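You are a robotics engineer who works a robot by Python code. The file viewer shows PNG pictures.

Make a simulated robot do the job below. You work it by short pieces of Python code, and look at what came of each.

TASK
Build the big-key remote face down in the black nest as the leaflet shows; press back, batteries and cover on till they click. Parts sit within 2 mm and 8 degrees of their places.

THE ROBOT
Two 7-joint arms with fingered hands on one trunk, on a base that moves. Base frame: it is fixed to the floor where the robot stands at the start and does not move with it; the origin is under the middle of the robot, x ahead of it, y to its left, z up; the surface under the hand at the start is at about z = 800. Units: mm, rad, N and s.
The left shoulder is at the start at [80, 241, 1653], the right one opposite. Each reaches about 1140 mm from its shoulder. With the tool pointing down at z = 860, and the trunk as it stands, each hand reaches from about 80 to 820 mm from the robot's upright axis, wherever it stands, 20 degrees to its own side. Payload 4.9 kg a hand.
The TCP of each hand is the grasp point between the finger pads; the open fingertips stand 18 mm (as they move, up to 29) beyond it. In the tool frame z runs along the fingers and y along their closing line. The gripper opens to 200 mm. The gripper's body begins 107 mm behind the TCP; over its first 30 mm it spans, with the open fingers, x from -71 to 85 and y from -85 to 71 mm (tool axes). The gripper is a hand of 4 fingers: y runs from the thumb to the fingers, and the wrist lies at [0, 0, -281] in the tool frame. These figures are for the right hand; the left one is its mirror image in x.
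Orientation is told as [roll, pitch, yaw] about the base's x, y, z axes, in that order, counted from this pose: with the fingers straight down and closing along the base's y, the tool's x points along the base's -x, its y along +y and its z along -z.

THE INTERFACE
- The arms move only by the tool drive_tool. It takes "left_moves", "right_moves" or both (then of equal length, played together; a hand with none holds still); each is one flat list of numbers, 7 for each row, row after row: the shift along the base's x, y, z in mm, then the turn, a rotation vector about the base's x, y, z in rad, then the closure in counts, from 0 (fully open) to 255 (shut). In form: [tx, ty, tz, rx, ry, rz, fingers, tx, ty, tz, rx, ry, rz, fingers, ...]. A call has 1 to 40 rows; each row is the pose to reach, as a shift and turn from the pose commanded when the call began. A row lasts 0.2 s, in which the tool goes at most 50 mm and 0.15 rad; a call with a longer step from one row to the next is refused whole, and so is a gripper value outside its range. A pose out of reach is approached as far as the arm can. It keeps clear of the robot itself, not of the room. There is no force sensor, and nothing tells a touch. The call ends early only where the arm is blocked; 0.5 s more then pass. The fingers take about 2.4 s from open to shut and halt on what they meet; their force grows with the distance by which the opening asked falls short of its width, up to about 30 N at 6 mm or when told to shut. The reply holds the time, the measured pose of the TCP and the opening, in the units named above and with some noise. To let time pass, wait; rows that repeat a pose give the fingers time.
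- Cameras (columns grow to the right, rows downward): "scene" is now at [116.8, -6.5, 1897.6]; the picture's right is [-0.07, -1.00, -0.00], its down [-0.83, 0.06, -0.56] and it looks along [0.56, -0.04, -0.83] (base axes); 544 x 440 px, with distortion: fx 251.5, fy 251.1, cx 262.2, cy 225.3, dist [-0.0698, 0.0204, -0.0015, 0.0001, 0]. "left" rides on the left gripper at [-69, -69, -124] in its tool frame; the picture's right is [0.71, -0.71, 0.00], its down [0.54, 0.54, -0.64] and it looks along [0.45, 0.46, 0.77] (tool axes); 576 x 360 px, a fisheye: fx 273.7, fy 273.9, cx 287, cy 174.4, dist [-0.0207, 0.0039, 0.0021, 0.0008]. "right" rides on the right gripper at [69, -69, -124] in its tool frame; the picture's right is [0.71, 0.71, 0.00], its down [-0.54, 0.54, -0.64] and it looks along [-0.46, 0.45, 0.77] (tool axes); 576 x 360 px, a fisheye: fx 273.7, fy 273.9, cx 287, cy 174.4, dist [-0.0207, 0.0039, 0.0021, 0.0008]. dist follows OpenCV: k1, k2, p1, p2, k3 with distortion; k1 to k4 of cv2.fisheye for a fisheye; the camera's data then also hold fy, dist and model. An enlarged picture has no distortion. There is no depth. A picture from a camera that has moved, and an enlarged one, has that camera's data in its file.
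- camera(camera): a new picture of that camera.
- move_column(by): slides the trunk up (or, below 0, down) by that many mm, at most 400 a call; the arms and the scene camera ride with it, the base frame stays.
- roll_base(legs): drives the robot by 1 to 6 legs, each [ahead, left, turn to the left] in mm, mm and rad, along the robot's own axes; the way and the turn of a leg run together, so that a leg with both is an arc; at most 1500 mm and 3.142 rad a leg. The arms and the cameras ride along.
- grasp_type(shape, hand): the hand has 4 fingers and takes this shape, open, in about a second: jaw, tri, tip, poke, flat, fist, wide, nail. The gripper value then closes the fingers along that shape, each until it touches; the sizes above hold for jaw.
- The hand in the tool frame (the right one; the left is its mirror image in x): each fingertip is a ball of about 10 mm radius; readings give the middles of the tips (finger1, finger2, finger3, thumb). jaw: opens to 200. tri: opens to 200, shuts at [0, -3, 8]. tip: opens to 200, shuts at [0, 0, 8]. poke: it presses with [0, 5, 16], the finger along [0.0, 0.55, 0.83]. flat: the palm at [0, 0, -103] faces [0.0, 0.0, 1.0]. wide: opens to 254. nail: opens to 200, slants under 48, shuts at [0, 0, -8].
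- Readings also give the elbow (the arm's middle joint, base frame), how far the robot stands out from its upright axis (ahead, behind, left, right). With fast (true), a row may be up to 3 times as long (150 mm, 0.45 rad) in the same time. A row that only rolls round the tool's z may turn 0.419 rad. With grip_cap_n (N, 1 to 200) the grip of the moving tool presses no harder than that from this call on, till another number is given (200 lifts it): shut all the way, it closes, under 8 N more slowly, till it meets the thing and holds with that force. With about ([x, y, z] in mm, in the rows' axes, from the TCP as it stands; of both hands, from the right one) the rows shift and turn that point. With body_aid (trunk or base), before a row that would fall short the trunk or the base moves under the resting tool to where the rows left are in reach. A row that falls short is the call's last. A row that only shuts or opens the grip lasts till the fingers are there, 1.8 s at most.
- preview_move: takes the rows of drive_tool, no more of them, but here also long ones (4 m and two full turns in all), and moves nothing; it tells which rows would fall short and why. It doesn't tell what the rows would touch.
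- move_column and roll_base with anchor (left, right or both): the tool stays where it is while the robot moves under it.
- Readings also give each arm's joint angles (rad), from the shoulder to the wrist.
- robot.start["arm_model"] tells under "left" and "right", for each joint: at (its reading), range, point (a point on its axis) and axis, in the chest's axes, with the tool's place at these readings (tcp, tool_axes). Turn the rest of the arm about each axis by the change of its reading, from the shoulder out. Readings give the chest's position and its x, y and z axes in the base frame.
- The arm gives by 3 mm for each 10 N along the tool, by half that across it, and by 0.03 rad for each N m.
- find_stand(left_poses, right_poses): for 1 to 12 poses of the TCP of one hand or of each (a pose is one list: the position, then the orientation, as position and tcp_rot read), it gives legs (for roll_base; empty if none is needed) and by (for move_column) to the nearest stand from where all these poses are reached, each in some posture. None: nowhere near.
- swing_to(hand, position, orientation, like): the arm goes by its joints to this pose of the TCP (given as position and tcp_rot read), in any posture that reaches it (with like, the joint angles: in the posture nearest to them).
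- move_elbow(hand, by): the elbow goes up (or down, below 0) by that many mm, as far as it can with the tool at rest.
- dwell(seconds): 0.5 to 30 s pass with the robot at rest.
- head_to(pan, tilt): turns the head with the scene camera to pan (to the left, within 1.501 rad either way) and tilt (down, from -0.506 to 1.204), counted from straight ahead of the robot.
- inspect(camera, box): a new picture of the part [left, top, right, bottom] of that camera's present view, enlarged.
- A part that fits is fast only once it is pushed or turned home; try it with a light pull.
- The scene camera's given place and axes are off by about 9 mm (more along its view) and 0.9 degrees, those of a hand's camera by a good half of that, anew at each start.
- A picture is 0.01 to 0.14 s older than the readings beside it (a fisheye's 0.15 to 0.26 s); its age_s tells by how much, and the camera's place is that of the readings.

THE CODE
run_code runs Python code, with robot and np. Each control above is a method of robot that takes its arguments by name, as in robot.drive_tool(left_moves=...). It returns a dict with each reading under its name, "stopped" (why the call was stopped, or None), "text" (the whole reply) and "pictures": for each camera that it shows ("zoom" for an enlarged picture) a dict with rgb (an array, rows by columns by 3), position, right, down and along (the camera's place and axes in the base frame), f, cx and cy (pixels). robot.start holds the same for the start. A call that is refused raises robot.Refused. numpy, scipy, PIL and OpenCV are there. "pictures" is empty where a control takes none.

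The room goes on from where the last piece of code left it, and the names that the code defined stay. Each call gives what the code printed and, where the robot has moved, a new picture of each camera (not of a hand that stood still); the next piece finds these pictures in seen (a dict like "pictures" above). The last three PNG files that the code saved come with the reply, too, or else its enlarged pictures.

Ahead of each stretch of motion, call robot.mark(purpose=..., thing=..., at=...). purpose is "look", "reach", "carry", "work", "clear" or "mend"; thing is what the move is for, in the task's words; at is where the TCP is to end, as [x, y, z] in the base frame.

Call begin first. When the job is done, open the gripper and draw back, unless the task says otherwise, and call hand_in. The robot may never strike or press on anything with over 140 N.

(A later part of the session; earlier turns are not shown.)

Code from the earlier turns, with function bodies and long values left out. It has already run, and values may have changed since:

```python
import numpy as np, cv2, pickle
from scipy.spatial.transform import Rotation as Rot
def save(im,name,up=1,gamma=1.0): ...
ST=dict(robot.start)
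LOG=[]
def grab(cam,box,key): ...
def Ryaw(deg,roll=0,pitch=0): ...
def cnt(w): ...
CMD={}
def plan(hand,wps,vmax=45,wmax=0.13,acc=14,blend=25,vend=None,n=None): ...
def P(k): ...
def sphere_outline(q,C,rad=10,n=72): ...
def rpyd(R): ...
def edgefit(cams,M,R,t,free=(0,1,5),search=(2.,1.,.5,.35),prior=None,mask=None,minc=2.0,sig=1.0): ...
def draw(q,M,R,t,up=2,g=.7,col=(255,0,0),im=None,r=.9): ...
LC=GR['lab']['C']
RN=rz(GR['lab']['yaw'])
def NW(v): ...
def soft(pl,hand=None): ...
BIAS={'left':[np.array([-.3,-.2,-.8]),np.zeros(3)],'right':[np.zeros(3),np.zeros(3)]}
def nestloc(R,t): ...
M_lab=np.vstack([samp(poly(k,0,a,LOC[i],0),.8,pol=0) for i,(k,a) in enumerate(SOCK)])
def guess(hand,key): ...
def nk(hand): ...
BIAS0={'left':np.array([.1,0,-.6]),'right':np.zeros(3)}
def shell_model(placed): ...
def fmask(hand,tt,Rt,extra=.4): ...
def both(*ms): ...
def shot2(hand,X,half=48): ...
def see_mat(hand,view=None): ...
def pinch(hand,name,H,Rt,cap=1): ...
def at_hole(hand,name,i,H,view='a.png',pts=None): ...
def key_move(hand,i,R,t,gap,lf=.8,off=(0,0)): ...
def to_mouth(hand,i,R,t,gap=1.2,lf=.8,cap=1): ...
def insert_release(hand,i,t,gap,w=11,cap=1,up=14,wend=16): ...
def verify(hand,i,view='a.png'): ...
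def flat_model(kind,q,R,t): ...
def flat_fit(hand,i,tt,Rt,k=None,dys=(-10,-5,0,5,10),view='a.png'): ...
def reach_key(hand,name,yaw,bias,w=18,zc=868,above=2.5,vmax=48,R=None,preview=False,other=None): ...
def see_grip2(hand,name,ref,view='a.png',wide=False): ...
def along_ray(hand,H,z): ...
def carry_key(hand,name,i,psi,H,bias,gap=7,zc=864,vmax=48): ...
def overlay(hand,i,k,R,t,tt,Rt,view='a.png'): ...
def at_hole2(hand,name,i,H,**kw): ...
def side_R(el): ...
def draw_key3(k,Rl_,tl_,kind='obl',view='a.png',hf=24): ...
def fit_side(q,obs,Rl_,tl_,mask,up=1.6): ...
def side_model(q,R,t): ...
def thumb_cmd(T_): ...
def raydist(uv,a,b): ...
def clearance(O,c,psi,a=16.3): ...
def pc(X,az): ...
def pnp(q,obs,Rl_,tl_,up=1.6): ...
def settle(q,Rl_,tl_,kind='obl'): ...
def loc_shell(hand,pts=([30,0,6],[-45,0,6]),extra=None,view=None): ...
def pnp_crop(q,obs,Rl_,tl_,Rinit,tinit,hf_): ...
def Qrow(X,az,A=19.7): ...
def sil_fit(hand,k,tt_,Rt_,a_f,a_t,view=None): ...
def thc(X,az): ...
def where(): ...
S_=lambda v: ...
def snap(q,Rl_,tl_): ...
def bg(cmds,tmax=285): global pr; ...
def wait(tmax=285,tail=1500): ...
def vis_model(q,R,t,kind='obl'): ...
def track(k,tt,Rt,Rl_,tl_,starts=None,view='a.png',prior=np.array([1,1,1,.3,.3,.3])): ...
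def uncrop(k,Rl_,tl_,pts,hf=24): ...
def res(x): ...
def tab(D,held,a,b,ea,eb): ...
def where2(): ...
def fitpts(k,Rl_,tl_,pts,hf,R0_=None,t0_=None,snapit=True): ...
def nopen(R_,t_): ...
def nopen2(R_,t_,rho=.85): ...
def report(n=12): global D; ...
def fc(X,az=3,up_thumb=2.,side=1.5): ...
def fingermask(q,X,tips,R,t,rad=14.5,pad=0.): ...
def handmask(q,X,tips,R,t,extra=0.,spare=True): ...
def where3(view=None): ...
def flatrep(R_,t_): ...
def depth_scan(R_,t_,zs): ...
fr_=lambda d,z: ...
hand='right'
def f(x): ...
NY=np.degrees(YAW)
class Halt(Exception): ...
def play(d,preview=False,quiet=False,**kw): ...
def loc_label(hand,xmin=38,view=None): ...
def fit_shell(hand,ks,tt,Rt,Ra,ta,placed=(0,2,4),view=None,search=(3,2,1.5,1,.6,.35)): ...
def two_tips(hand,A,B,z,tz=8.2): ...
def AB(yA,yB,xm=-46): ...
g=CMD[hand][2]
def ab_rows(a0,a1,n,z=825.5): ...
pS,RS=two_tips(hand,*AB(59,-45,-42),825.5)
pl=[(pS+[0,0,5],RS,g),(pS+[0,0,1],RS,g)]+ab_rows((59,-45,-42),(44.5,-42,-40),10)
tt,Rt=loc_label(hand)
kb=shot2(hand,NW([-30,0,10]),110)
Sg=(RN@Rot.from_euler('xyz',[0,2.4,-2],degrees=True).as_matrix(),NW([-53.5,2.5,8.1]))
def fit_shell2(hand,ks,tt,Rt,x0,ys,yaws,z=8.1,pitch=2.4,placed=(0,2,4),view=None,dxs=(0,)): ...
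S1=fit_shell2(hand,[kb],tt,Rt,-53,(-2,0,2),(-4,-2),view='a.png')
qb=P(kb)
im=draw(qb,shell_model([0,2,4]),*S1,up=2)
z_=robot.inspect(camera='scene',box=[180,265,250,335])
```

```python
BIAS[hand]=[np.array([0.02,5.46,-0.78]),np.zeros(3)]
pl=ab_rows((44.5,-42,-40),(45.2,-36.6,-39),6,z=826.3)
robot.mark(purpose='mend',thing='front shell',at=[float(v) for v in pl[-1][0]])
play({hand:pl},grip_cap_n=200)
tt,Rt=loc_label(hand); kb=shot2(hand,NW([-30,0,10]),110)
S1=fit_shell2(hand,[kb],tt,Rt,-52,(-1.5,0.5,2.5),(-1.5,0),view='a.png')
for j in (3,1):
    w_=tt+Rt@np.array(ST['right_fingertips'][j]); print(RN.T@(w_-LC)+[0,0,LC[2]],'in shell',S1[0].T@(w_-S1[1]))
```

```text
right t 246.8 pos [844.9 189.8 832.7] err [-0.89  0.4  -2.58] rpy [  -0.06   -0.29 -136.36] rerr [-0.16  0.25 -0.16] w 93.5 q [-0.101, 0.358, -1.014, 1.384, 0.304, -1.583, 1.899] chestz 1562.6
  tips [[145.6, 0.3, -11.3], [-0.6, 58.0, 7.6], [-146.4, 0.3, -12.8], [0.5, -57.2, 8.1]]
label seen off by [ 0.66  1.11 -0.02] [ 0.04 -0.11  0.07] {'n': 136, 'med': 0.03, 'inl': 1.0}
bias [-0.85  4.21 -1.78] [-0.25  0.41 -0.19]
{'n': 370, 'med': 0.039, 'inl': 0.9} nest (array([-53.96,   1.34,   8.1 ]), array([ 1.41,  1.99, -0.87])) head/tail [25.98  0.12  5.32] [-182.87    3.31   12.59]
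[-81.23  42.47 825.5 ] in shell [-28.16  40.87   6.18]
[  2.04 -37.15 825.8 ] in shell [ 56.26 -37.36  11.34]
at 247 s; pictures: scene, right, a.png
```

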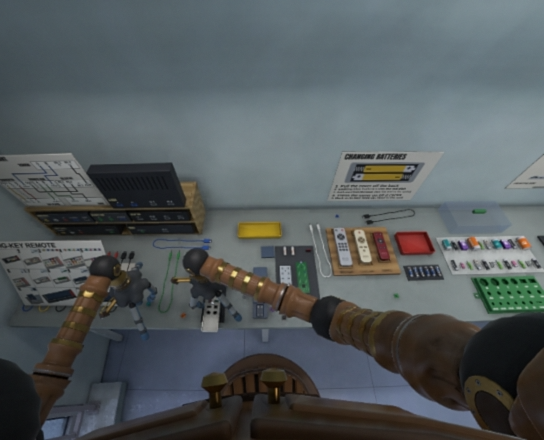

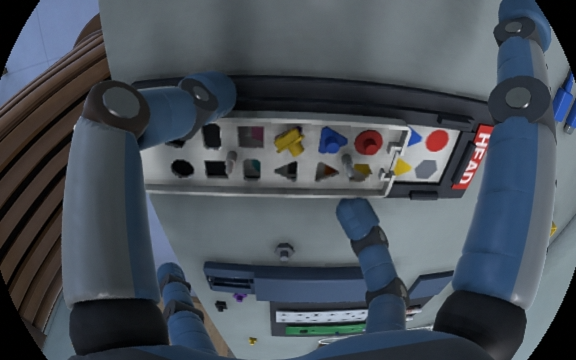

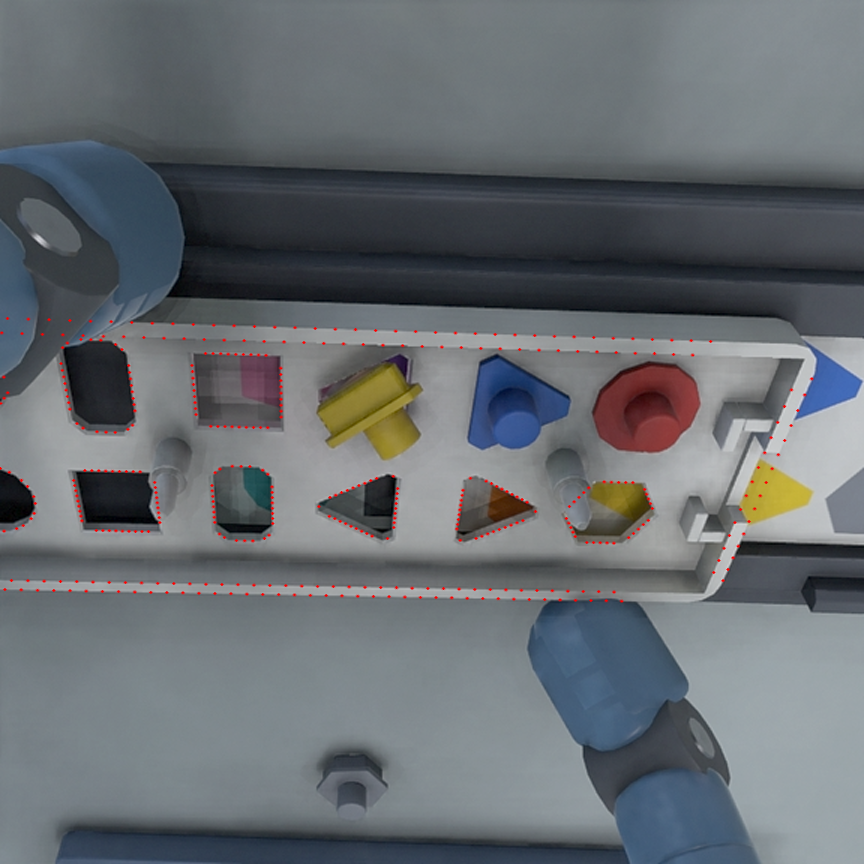

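```python
BIAS[hand]=[np.array([0.02,5.46,-0.78]),np.zeros(3)]
pl=ab_rows((45.2,-36.6,-39),(43.3,-37.6,-38.5),4,z=826.6)
robot.mark(purpose='mend',thing='front shell',at=[float(v) for v in pl[-1][0]])
play({hand:pl},grip_cap_n=200)
tt,Rt=loc_label(hand); kb=shot2(hand,NW([-30,0,10]),110)
S1=fit_shell2(hand,[kb],tt,Rt,-53,(-1.5,0.5),(-1,0.5),view='a.png')
for j in (3,1):
    w_=tt+Rt@np.array(ST['right_fingertips'][j]); print(RN.T@(w_-LC)+[0,0,LC[2]],'in shell',S1[0].T@(w_-S1[1]))
```

```text
right t 247.8 pos [846.5 188.5 833.6] err [ 0.29  0.57 -1.98] rpy [   0.29   -0.11 -135.73] rerr [-0.29 -0.12 -0.11] w 93.5 q [-0.094, 0.354, -1.019, 1.391, 0.295, -1.583, 1.888] chestz 1562.6
  tips [[145.6, 0.3, -11.3], [0.0, 58.1, 9.2], [-146.4, 0.3, -12.8], [0.5, -57.2, 8.1]]
label seen off by [0.88 0.06 0.22] [-0.01 -0.1   0.1 ] {'n': 136, 'med': 0.032, 'inl': 1.0}
bias [-0.35  4.82 -1.28] [-0.32 -0.04 -0.28]
{'n': 370, 'med': 0.037, 'inl': 0.91} nest (array([-53.46,   0.84,   7.63]), array([0.05, 2.07, 1.02])) head/tail [26.48  2.26  4.74] [-182.35   -1.45   12.29]
[-80.54  41.28 825.94] in shell [-26.67  40.93   8.08]
[  3.89 -37.24 825.36] in shell [ 56.32 -39.08  10.56]
at 249 s; pictures: scene, a.png
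```

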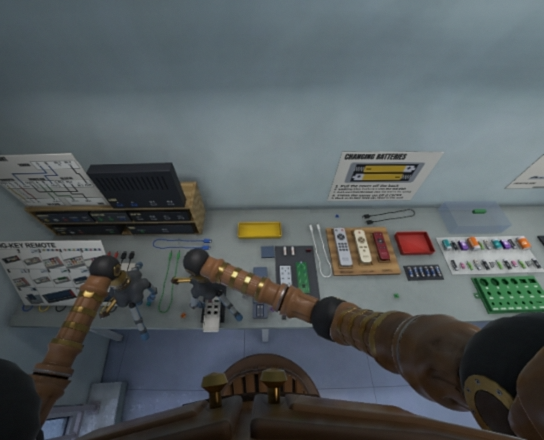

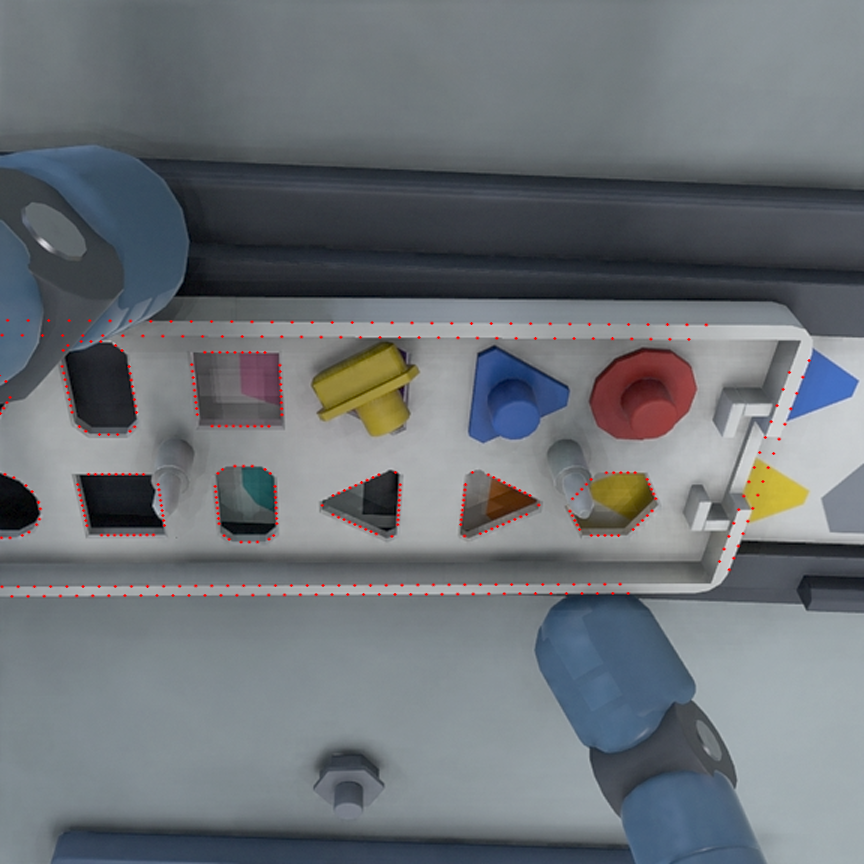

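```python
BIAS[hand]=[np.array([-0.4,5.0,-1.2]),np.zeros(3)]
Rg=Ryaw(-180+NY)
def tailp(xt,z,y=0.2): 
    p_=NW([xt,y,0]); p_[2]=z+8; return p_-BIAS[hand][0]
p0,Rc,g=CMD[hand]; pS=tailp(-201,828.5)
robot.mark(purpose='mend',thing='front shell',at=[float(v) for v in tailp(-165,829)])
pl=soft(plan(hand,[(p0+[0,0,34],Rc,g),(np.r_[pS[:2]+[40,0],874],Rg,cnt(16)),(np.r_[pS[:2],868],Rg,cnt(16)),(pS,None,cnt(16))],vmax=26,acc=12,blend=14,vend=8))
for a,b,c_ in pl: print(a,rpyd(b)[2].round(),round(c_))
print(play({hand:pl},preview=True))
```

```text
[846.21 187.93 846.44] -136.0 134
[844.29 188.04 865.13] -136.0 134
[829.64 188.88 870.18] -142.0 148
[811.67 189.9  870.83] -149.0 162
[793.7  190.93 871.48] -156.0 177
[775.73 191.96 872.13] -163.0 192
[757.76 192.99 872.79] -170.0 207
[739.79 194.02 873.44] -177.0 222
[720.47 194.82 873.15] 177.0 235
[696.81 194.91 869.85] 177.0 235
[684.73 194.91 858.85] 177.0 235
[684.24 194.91 844.94] 177.0 235
[684.24 194.91 838.79] 177.0 235
[684.24 194.91 837.92] 177.0 235
[684.24 194.91 837.7 ] 177.0 235
every row is in reach
right fingertips at the last pose, as now bent (base frame): [[829.0, 188.0, 849.0], [681.0, 139.0, 828.0], [538.0, 205.0, 850.0], [687.0, 253.0, 829.0]]
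at 249 s; pictures: scene
```

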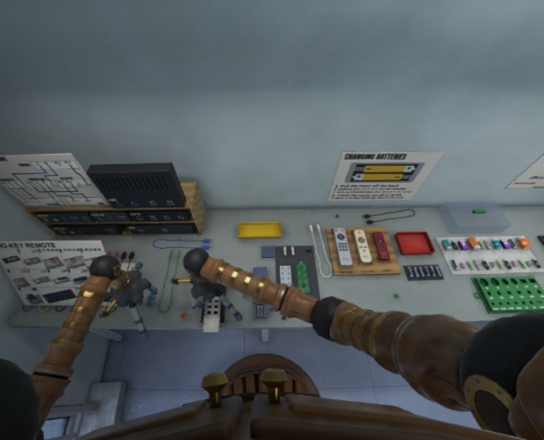

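```python
play({hand:pl},grip_cap_n=200)
g=CMD[hand][2]
pl=[(tailp(xt,829),Rg,g) for xt in np.r_[-199,np.arange(-196.5,-180,2.5),-179.5,-179]]
play({hand:pl},grip_cap_n=200)
z_=robot.inspect(camera='scene',box=[190,258,245,312]); save(z_['pictures']['zoom']['rgb'],'b.png',up=2)
r=robot.camera(camera='right'); save(r['pictures']['right']['rgb'],'a.png',up=2)
```

```text
right t 252.7 pos [683.7 197.  835.3] err [-0.54  2.09 -2.4 ] rpy [ -0.06  -0.29 176.87] rerr [0.07 0.28 0.11] w 15.8 q [-0.216, 0.045, -0.915, 1.642, 0.04, -1.669, 2.763] chestz 1562.9
  tips [[143.8, 0.4, -9.9], [0.1, 18.4, 8.5], [-145.2, 0.2, -11.9], [-0.1, -18.2, 7.8]]
right t 255.0 pos [706.2 194.9 836.9] err [-0.    1.23 -1.3 ] rpy [ -0.06  -0.29 176.87] rerr [0.07 0.28 0.11] w 15.8 q [-0.211, 0.079, -0.901, 1.62, 0.066, -1.665, 2.747] chestz 1562.9
  tips [[143.8, 0.4, -9.9], [0.1, 18.4, 8.5], [-145.2, 0.2, -11.9], [-0.1, -18.2, 7.8]]
at 256 s; pictures: scene, right, b.png, a.png
```

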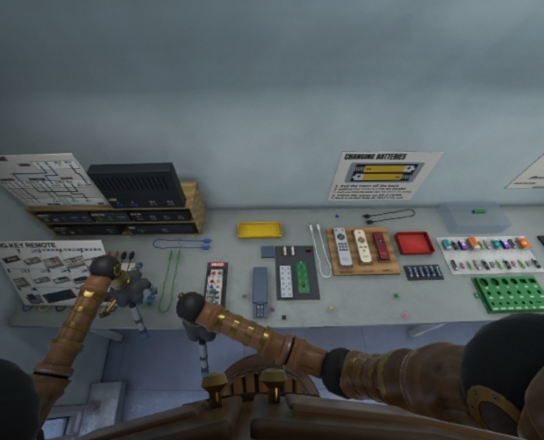

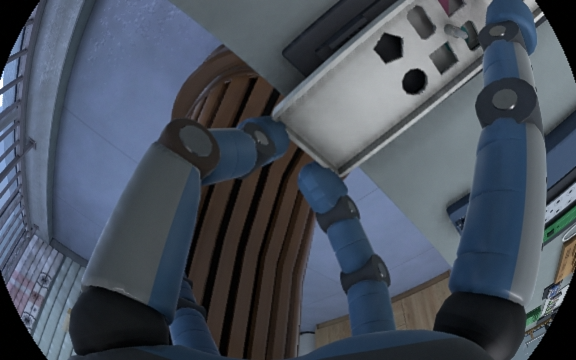

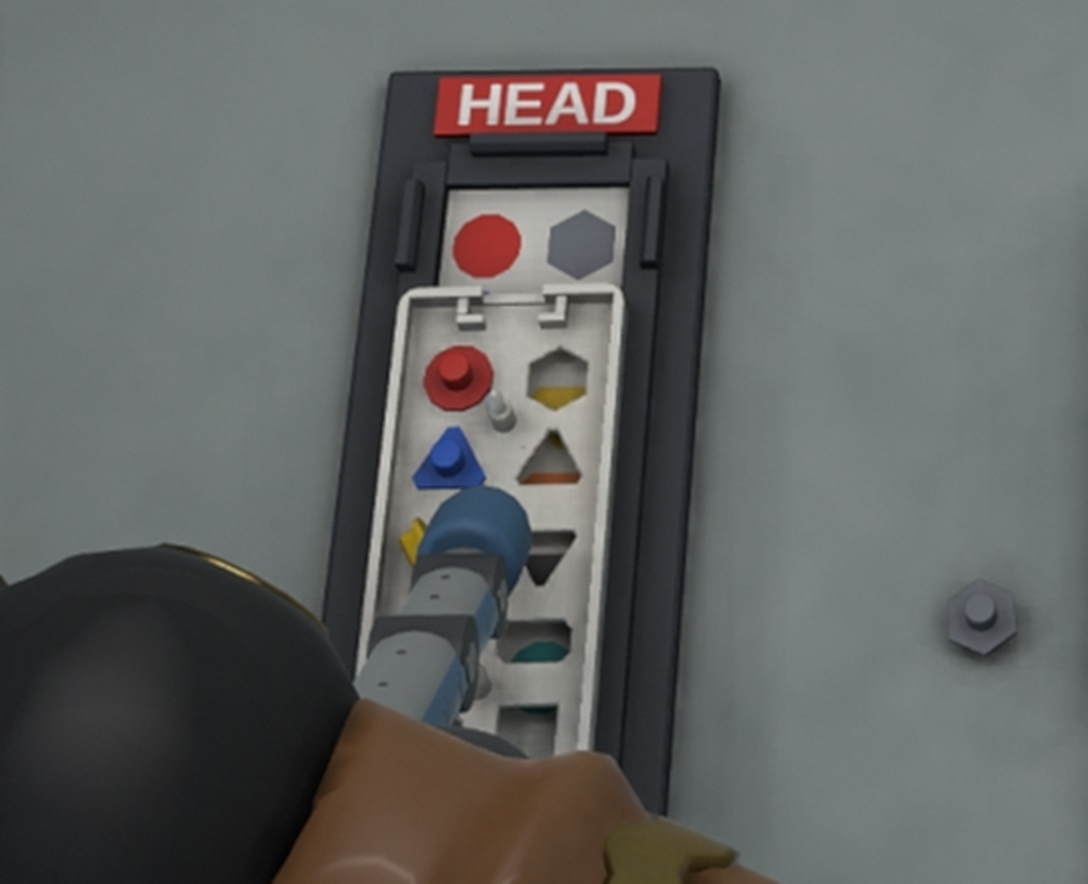

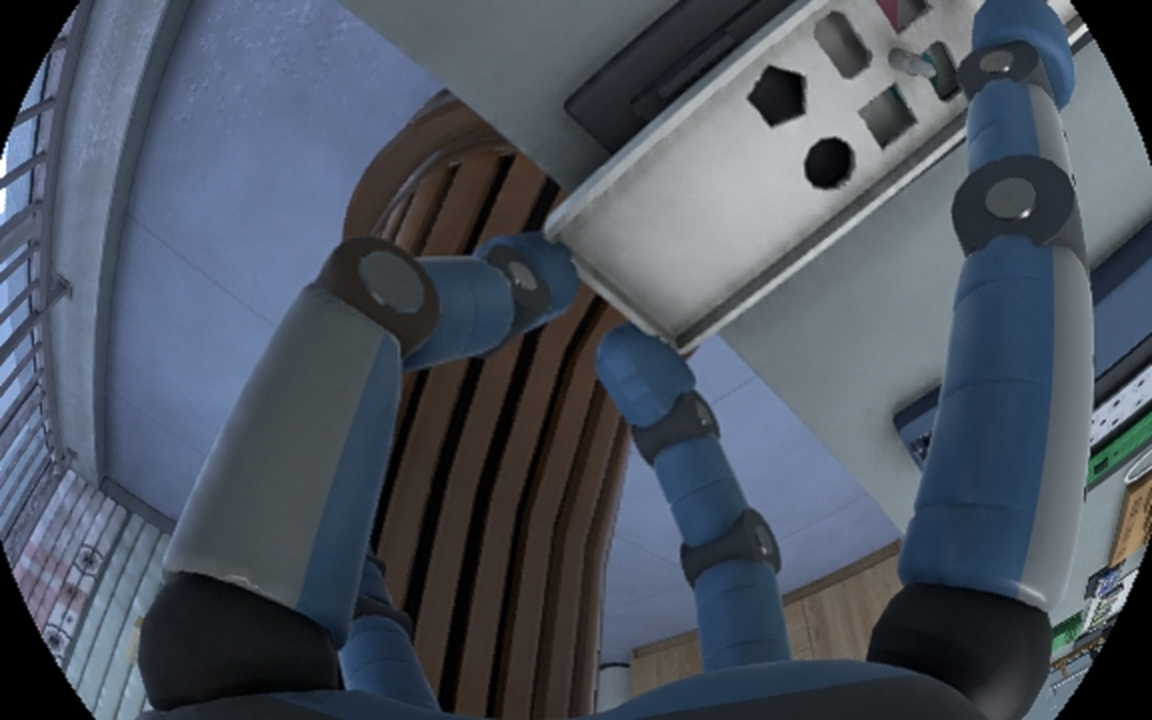

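```python
def scene_shell(x0,ys=(0,2,4),yaws=(0,1.5),view='a.png',z=7.3,pitch=1.9,box=[190,258,245,312],lab=True):
    k=nk('scene'); grab('scene',box,k); q=P(k); sel=M_lab[M_lab[:,0]>x0+88]; best=None
    if lab:
        for dx in (-4,0,4):
            for dy in (-4,0,4):
                Ra,ta,inf=edgefit([q],sel,RN,LC+[dx,dy,0],free=(0,1),search=(3,2,1.2),minc=3)
                if best is None or inf['n']*inf['inl']>best[2]['n']*best[2]['inl']: best=(Ra,ta,inf)
        SOFF[0]=best[1]-LC; print('label off',SOFF[0],best[2])
    Ms_=shell_model([0,2,4,6,8,10,9,11]); Ms_=Ms_[Ms_[:,0]>5]; res_=[]
    for dx in (-2,0,2):
      for y_ in ys:
        for a_ in yaws:
            Ra=RN@Rot.from_euler('xyz',[0,pitch,a_],degrees=True).as_matrix()
            Rb,tb,inf=edgefit([q],Ms_,Ra,NW([x0+dx,y_,z])+SOFF[0],free=(0,1,5),search=(1.5,1,.7),minc=3); res_.append((inf['n']*inf['inl'],Rb,tb,inf))
    _,Rb,tb,inf=max(res_,key=lambda r_:r_[0]); save(draw(q,Ms_,Rb,tb,up=2),view); tb=tb-SOFF[0]
    print(inf,nestloc(Rb,tb),'head',RN.T@(tb+Rb@[80.5,0,0]-LC),'tail',RN.T@(tb+Rb@[-129.5,0,0]-LC)); return Rb,tb
SOFF=[np.zeros(3)]
S1=scene_shell(-41)
```

```text
label off [0.57 0.42 0.  ] {'n': 102, 'med': 0.044, 'inl': 0.95}
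{'n': 176, 'med': 0.067, 'inl': 0.87} (array([-40.02,   1.13,   7.3 ]), array([0.  , 1.9 , 0.67])) head [40.43  2.07  4.63] tail [-169.44   -0.39   11.59]
at 259 s; pictures: a.png
```

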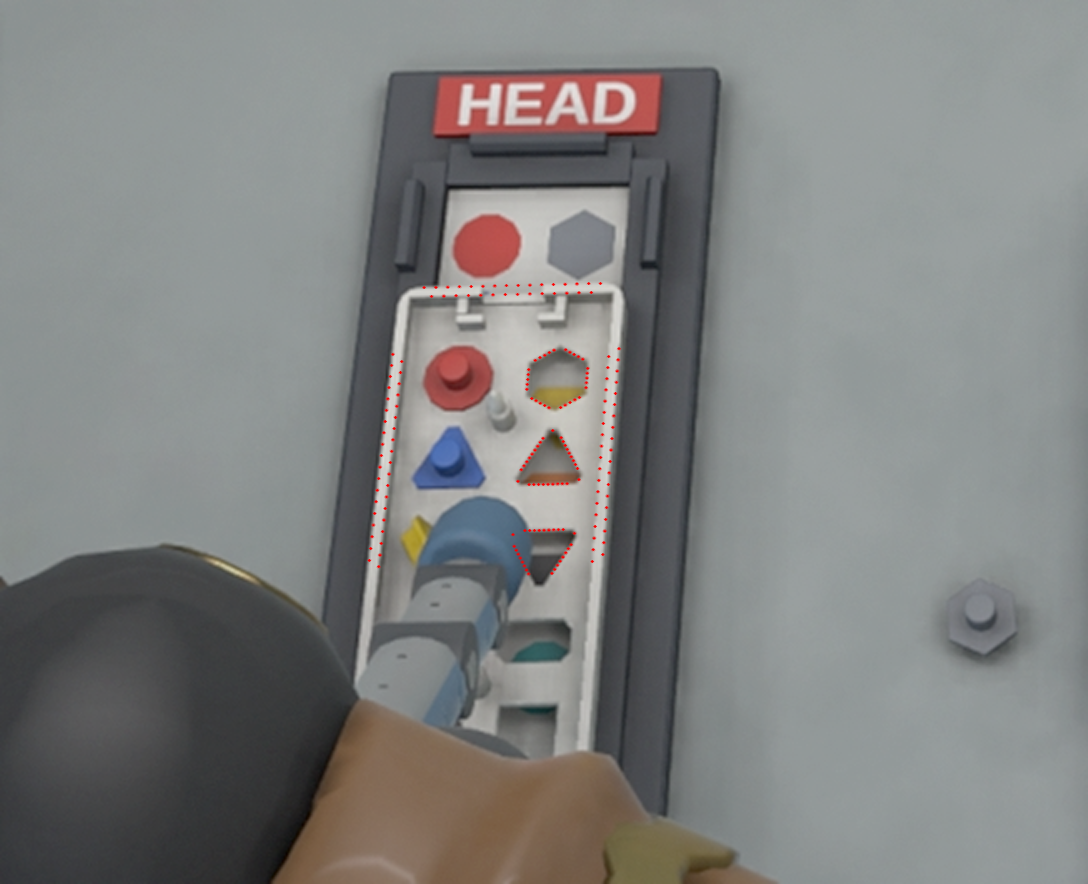

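```python
Rg2=Ryaw(-180+NY-1.0)
robot.mark(purpose='mend',thing='front shell',at=[float(v) for v in tailp(-168,829)])
pl=[(tailp(-178.5,829),Rg2,g)]+[(tailp(xt,829.3),Rg2,g) for xt in (-177.3,-176,-174.5,-173,-171,-169,-168.2,-168)]
play({hand:pl},grip_cap_n=200)
S1=scene_shell(-29,ys=(0,2),yaws=(0,1),z=7.,pitch=1.75,lab=False)
```

```text
right t 261.3 pos [714.7 194.3 838.1] err [-2.49  1.25 -0.4 ] rpy [  0.06  -0.34 175.84] rerr [-0.03  0.35  0.07] w 15.8 q [-0.213, 0.094, -0.894, 1.609, 0.079, -1.667, 2.758] chestz 1562.9
  tips [[140.1, 0.2, -8.2], [0.1, 18.4, 8.5], [-145.2, 0.2, -11.9], [-0.1, -18.2, 7.8]]
{'n': 174, 'med': 0.069, 'inl': 0.84} (array([-30.74,   1.16,   7.  ]), array([0.  , 1.75, 0.59])) head [49.71  1.98  4.54] tail [-160.18   -0.17   10.95]
at 262 s; pictures: scene, right, a.png
```

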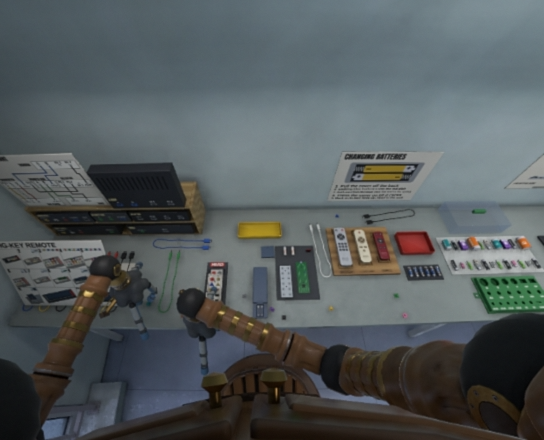

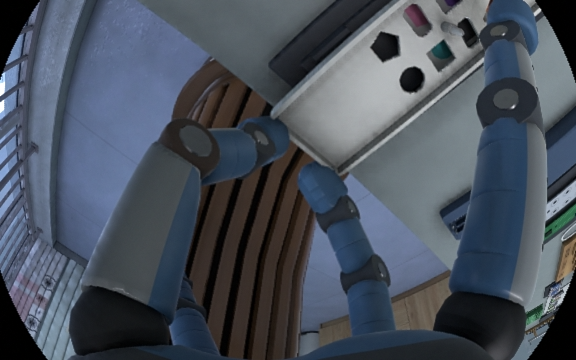

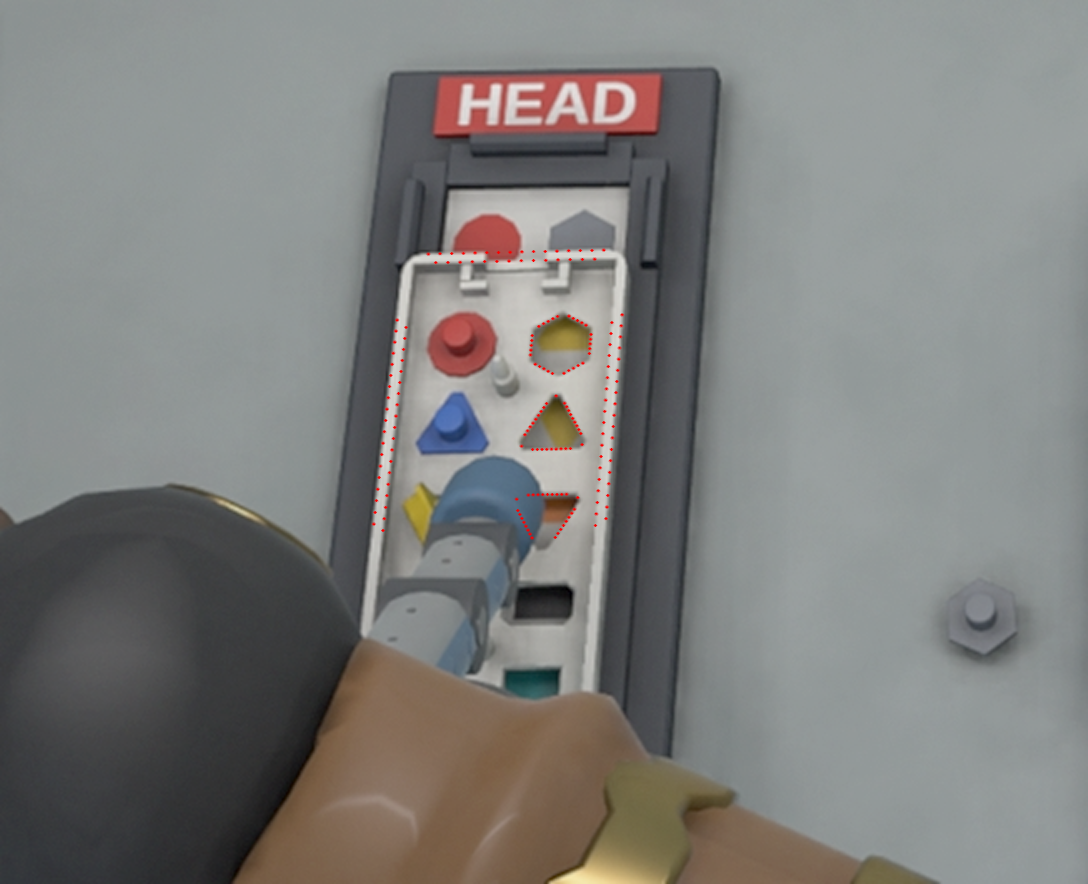

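```python
z_=robot.inspect(camera='scene',box=[205,268,227,288]); save(z_['pictures']['zoom']['rgb'],'a.png',up=2,gamma=.7)
z_=robot.inspect(camera='right',box=[420,0,560,110]); save(z_['pictures']['zoom']['rgb'],'b.png',up=2)
r=robot.preview_move(right_moves=[0,0,0,0,0,0,CMD[hand][2]]); print(r['text']); print(CMD[hand], [ (s['clock'],s['right_fingertips'][0],s['right_fingertips'][2]) for s in LOG[-12:]])
```

```text
every row is in reach
right fingertips at the last pose, as now bent (base frame): [[856.0, 184.0, 845.0], [715.0, 176.0, 830.0], [572.0, 205.0, 850.0], [718.0, 212.0, 830.0]]
[array([717.19, 193.05, 838.5 ]), array([[ 1.  , -0.07,  0.  ],
       [-0.07, -1.  ,  0.  ],
       [ 0.  ,  0.  , -1.  ]]), np.float64(234.60000000000002)] [(226.3, [145.7, 0.6, -13.6], [-146.4, 0.3, -12.8]), (228.9, [152.1, 5.5, -20.5], [-146.4, 0.3, -12.8]), (229.4, [148.1, 2.0, -14.5], [-146.4, 0.3, -12.8]), (232.6, [144.2, 0.1, -11.4], [-146.4, 0.3, -12.8]), (235.1, [145.6, 0.3, -11.3], [-146.4, 0.3, -12.8]), (238.0, [145.6, 0.3, -11.3], [-146.4, 0.3, -12.8]), (240.5, [145.6, 0.3, -11.3], [-146.4, 0.3, -12.8]), (246.8, [145.6, 0.3, -11.3], [-146.4, 0.3, -12.8]), (247.8, [145.6, 0.3, -11.3], [-146.4, 0.3, -12.8]), (252.7, [143.8, 0.4, -9.9], [-145.2, 0.2, -11.9]), (255.0, [143.8, 0.4, -9.9], [-145.2, 0.2, -11.9]), (261.3, [140.1, 0.2, -8.2], [-145.2, 0.2, -11.9])]
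at 266 s; pictures: scene, a.png, b.png
```

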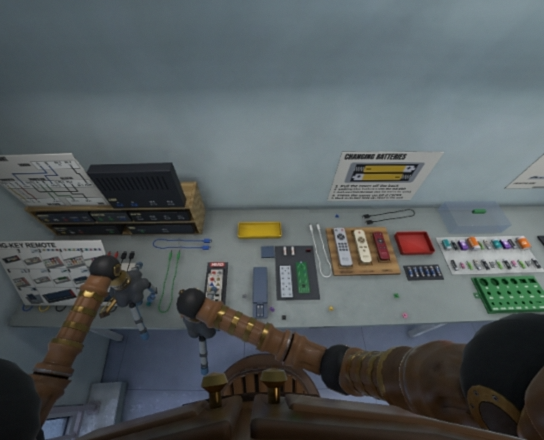

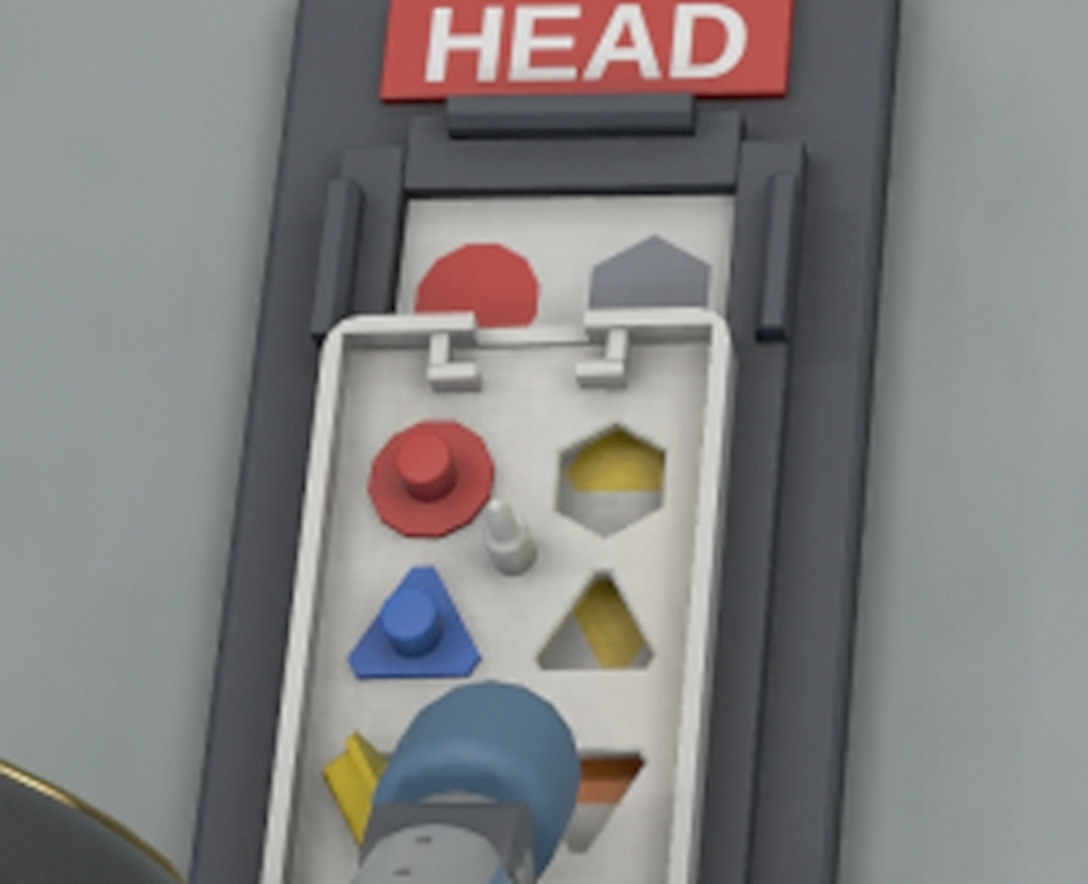

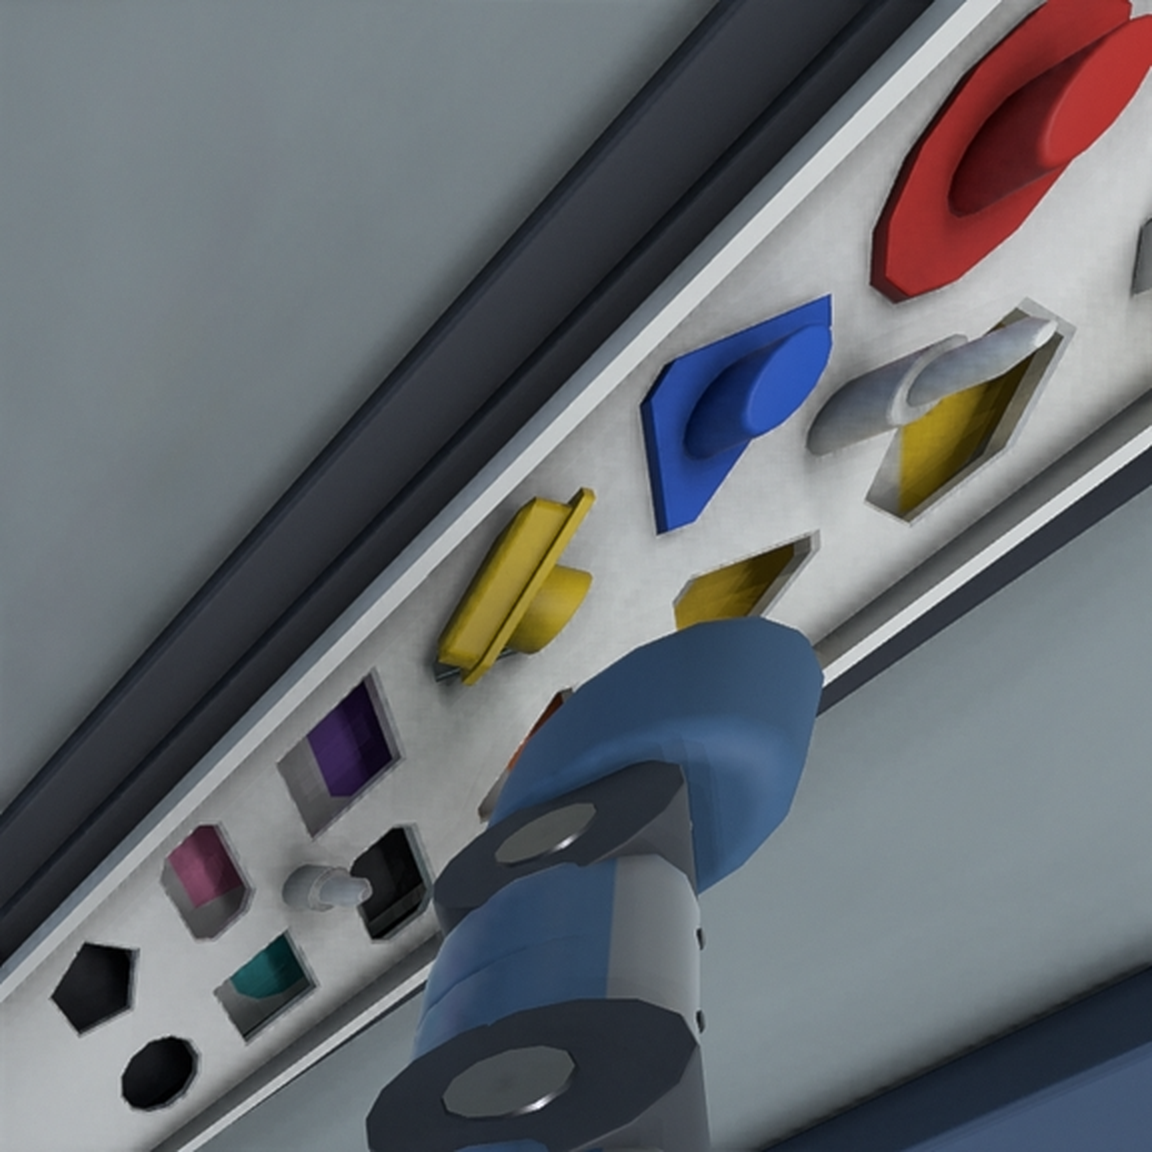

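```python
for s in LOG[8:25]: print(s['clock'],np.round(s['left_position'],1),s['left_gripper_width'],s['left_fingertips'][1],s['left_fingertips'][3])
Rg=Ryaw(-180+NY); p0,Rc,g=CMD[hand]; pG=tailp(-8,825.6,y=1.0)
pl=soft(plan(hand,[(p0+[-4,0,4],Rc,g),(p0+[-4,0,32],Rc,g),(np.r_[pG[:2],872],Rg,cnt(70)),(pG+[0,0,12],None,cnt(70))],vmax=26,acc=12,blend=12,vend=8))
for a,b,c_ in pl: print(a,rpyd(b)[2].round(),round(c_))
```

```text
19.9 [855.2  89.8 853.4] 66.6 [-0.6, 38.1, 7.3] [0.2, -44.1, 7.6]
20.9 [854.7  89.4 830.2] 63.1 [-0.3, 40.7, 8.0] [0.3, -41.2, 8.0]
22.4 [854.1  88.8 821.7] 50.8 [-0.1, 30.5, 5.4] [0.2, -31.8, 6.9]
22.9 [853.9  89.2 822. ] 47.1 [0.0, 29.4, 5.7] [0.3, -30.0, 6.7]
24.4 [856.2  87.3 824.9] 61.3 [0.4, 39.9, 8.9] [-0.4, -40.6, 7.9]
26.0 [855.   88.4 821. ] 55.1 [-0.1, 29.4, 5.0] [0.1, -29.7, 3.9]
27.9 [858.5  82.9 829.5] 17.1 [-0.4, 10.3, 4.7] [0.1, -12.6, 5.1]
28.5 [858.4  83.  829.3] 12.7 [-0.1, 8.5, 4.1] [0.4, -11.1, 5.3]
30.0 [859.   80.7 829. ] 19.7 [0.3, 20.0, 8.2] [-0.1, -19.4, 8.6]
32.9 [854.4  81.8 821.8] 11.6 [-0.8, 9.2, 4.5] [-0.6, -10.2, 4.7]
34.8 [855.   83.9 856.8] 0.0 [-0.3, 8.2, 8.9] [0.4, -7.3, 8.0]
37.2 [857.6  89.6 819.5] 60.5 [-0.8, 39.1, 7.3] [-0.4, -40.1, 7.9]
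38.5 [857.2  91.3 817.7] 52.5 [-0.1, 34.6, 7.0] [-0.2, -34.3, 6.0]
40.0 [857.1  90.3 852.2] 52.0 [-0.1, 34.6, 7.0] [-0.4, -33.8, 8.3]
42.3 [855.8 187.9 843.7] 52.0 [-0.1, 34.6, 7.0] [-0.4, -33.8, 8.3]
44.4 [856.3 184.6 838.2] 18.6 [-0.5, 12.9, 8.0] [0.6, -23.5, 6.7]
46.2 [853.2 187.1 868.8] 24.0 [-0.2, 22.2, 8.1] [0.7, -20.7, 8.2]
[713.19 193.05 847.75] 176.0 235
[715.53 192.93 866.78] 176.0 235
[736.32 191.88 870.71] 176.0 225
[760.85 190.65 870.94] 176.0 215
[785.39 189.42 871.16] 176.0 204
[809.92 188.19 871.39] 176.0 194
[834.45 186.96 871.61] 177.0 184
[858.98 185.72 871.84] 177.0 173
[875.48 184.89 866.97] 177.0 166
[876.98 184.82 854.07] 177.0 166
[876.98 184.82 847.89] 177.0 166
[876.98 184.82 847.02] 177.0 166
[876.98 184.82 846.8 ] 177.0 166
at 266 s; pictures: none, as the robot has not moved
```

```python
robot.mark(purpose='mend',thing='front shell',at=[float(v) for v in pG])
pl=soft(plan(hand,[(p0+[-4,0,4],Rc,g),(p0+[-4,0,38],Rc,g),(np.r_[pG[:2],878],Rg,cnt(68)),(pG+[0,0,8],None,cnt(68))],vmax=28,acc=12,blend=14,vend=8))
play({hand:pl},grip_cap_n=200)
kb=shot2(hand,NW([-50,0,10]),110)
b0=BIAS0[hand].copy(); BIAS0[hand]=BIAS[hand][0]*[1.6,1.6,1]; tt,Rt=guess(hand,kb); BIAS0[hand]=b0
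S1=fit_shell2(hand,[kb],tt,Rt,-30.7,(-1,1,3),(0.6,),z=7,pitch=1.75,view='a.png',dxs=(-2,0,2))
for j in (3,1):
    w_=tt+Rt@np.array(ST['right_fingertips'][j]); print(RN.T@(w_-LC)+[0,0,LC[2]],'in shell',S1[0].T@(w_-S1[1]))
```

```text
right t 269.2 pos [876.7 186.6 841.6] err [-0.28  1.78 -1.2 ] rpy [ -0.17  -0.29 176.76] rerr [ 0.19  0.28 -0.01] w 67.2 q [-0.178, 0.363, -0.857, 1.349, 0.274, -1.588, 2.635] chestz 1564.4
  tips [[140.1, 0.2, -8.2], [-0.3, 44.2, 8.1], [-145.2, 0.2, -11.9], [0.4, -44.0, 8.2]]
{'n': 492, 'med': 0.04, 'inl': 0.95} nest (array([-30.84,   2.36,   7.08]), array([0.16, 1.87, 0.76])) head/tail [49.11  3.43  4.46] [-159.76    0.65   11.3 ]
[ -7.43  45.06 833.45] in shell [23.4  42.44 17.78]
[ -8.03 -43.14 833.37] in shell [ 21.63 -45.75  17.89]
at 269 s; pictures: scene, right, a.png
```

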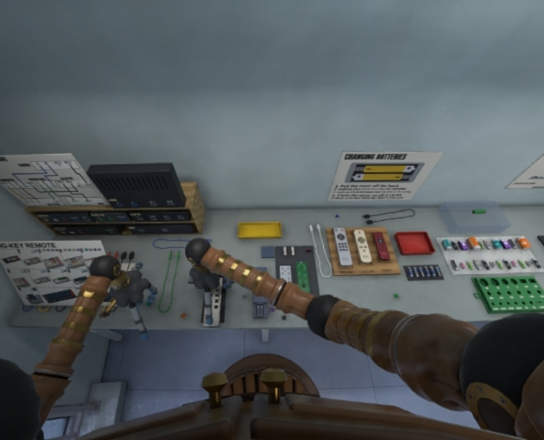

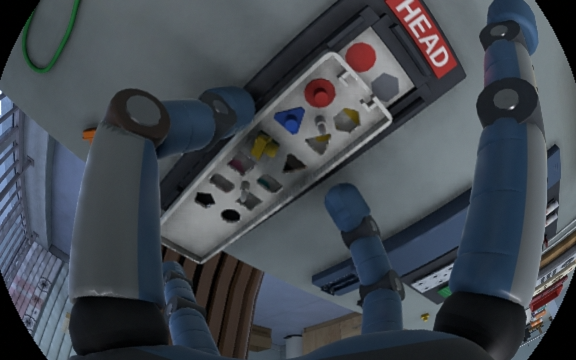

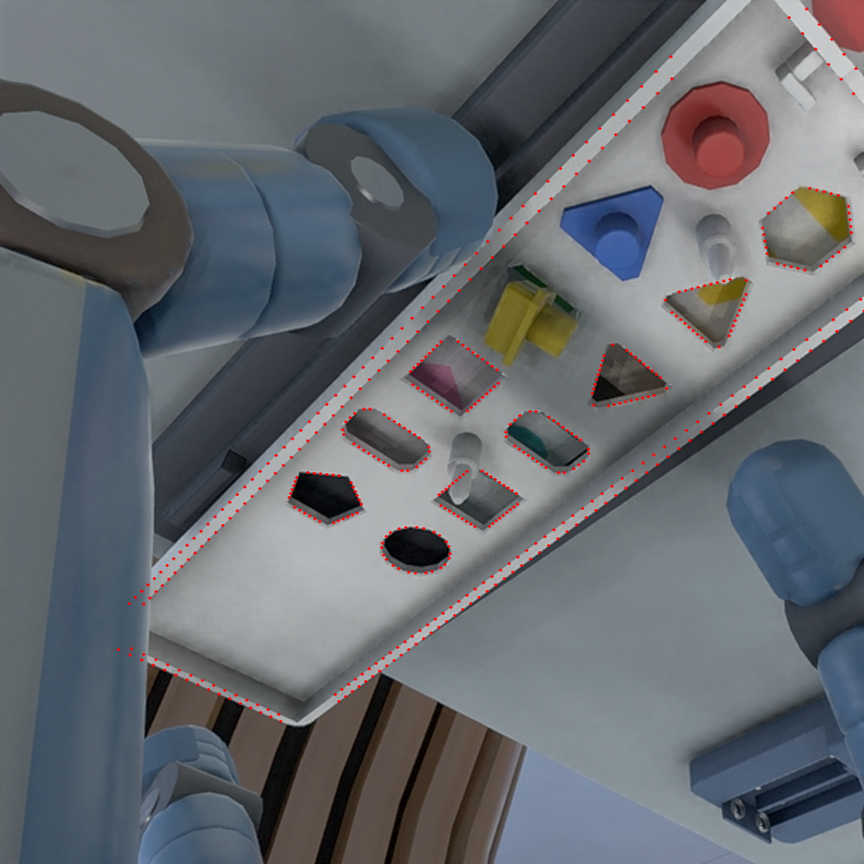

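```python
p0,Rc,g=CMD[hand]; p1=p0+RN@[0,0.8,0]+[0,0,-8.0]
robot.mark(purpose='mend',thing='front shell',at=[float(v) for v in p1])
play({hand:[(p0+(p1-p0)*.6,Rc,g),(p1,Rc,g),(p1,Rc,cnt(50))]},grip_cap_n=2)
def shell_now(x0,z,pitch,view='a.png'):
    k=shot2(hand,NW([x0-10,0,10]),110)
    b0=BIAS0[hand].copy(); BIAS0[hand]=BIAS[hand][0]*[1.6,1.6,1]; tt,Rt=guess(hand,k); BIAS0[hand]=b0
    S_1=fit_shell2(hand,[k],tt,Rt,x0,(0,2),(0.3,),z=z,pitch=pitch,view=view,dxs=(-2,0,2))
    for j in (3,1):
        w_=tt+Rt@np.array(ST['right_fingertips'][j]); print(RN.T@(w_-LC)+[0,0,LC[2]],'in shell',S_1[0].T@(w_-S_1[1]))
    return S_1,tt,Rt
S1,tt,Rt=shell_now(-30.7,7,1.75)
z_=robot.inspect(camera='right',box=[290,0,430,110]); save(z_['pictures']['zoom']['rgb'],'b.png',up=1.6,gamma=.7)
```

```text
right t 271.0 pos [876.4 187.4 834.7] err [-0.62  1.78 -0.1 ] rpy [ -0.17  -0.29 176.87] rerr [0.19 0.28 0.11] w 54.5 q [-0.187, 0.365, -0.855, 1.326, 0.276, -1.569, 2.635] chestz 1564.3
  tips [[141.2, -0.1, -9.5], [-0.2, 37.9, 8.2], [-141.0, -0.1, -8.9], [-0.5, -36.6, 7.3]]
{'n': 457, 'med': 0.037, 'inl': 0.96} nest (array([-31.58,  -0.3 ,   7.16]), array([0.17, 1.83, 0.94])) head/tail [48.37  1.02  4.61] [-160.5    -2.43   11.27]
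[ -8.58  38.36 826.76] in shell [23.3  38.31 11.  ]
[ -8.12 -36.14 825.7 ] in shell [ 22.56 -36.19  10.13]
at 271 s; pictures: scene, right, a.png, b.png
```

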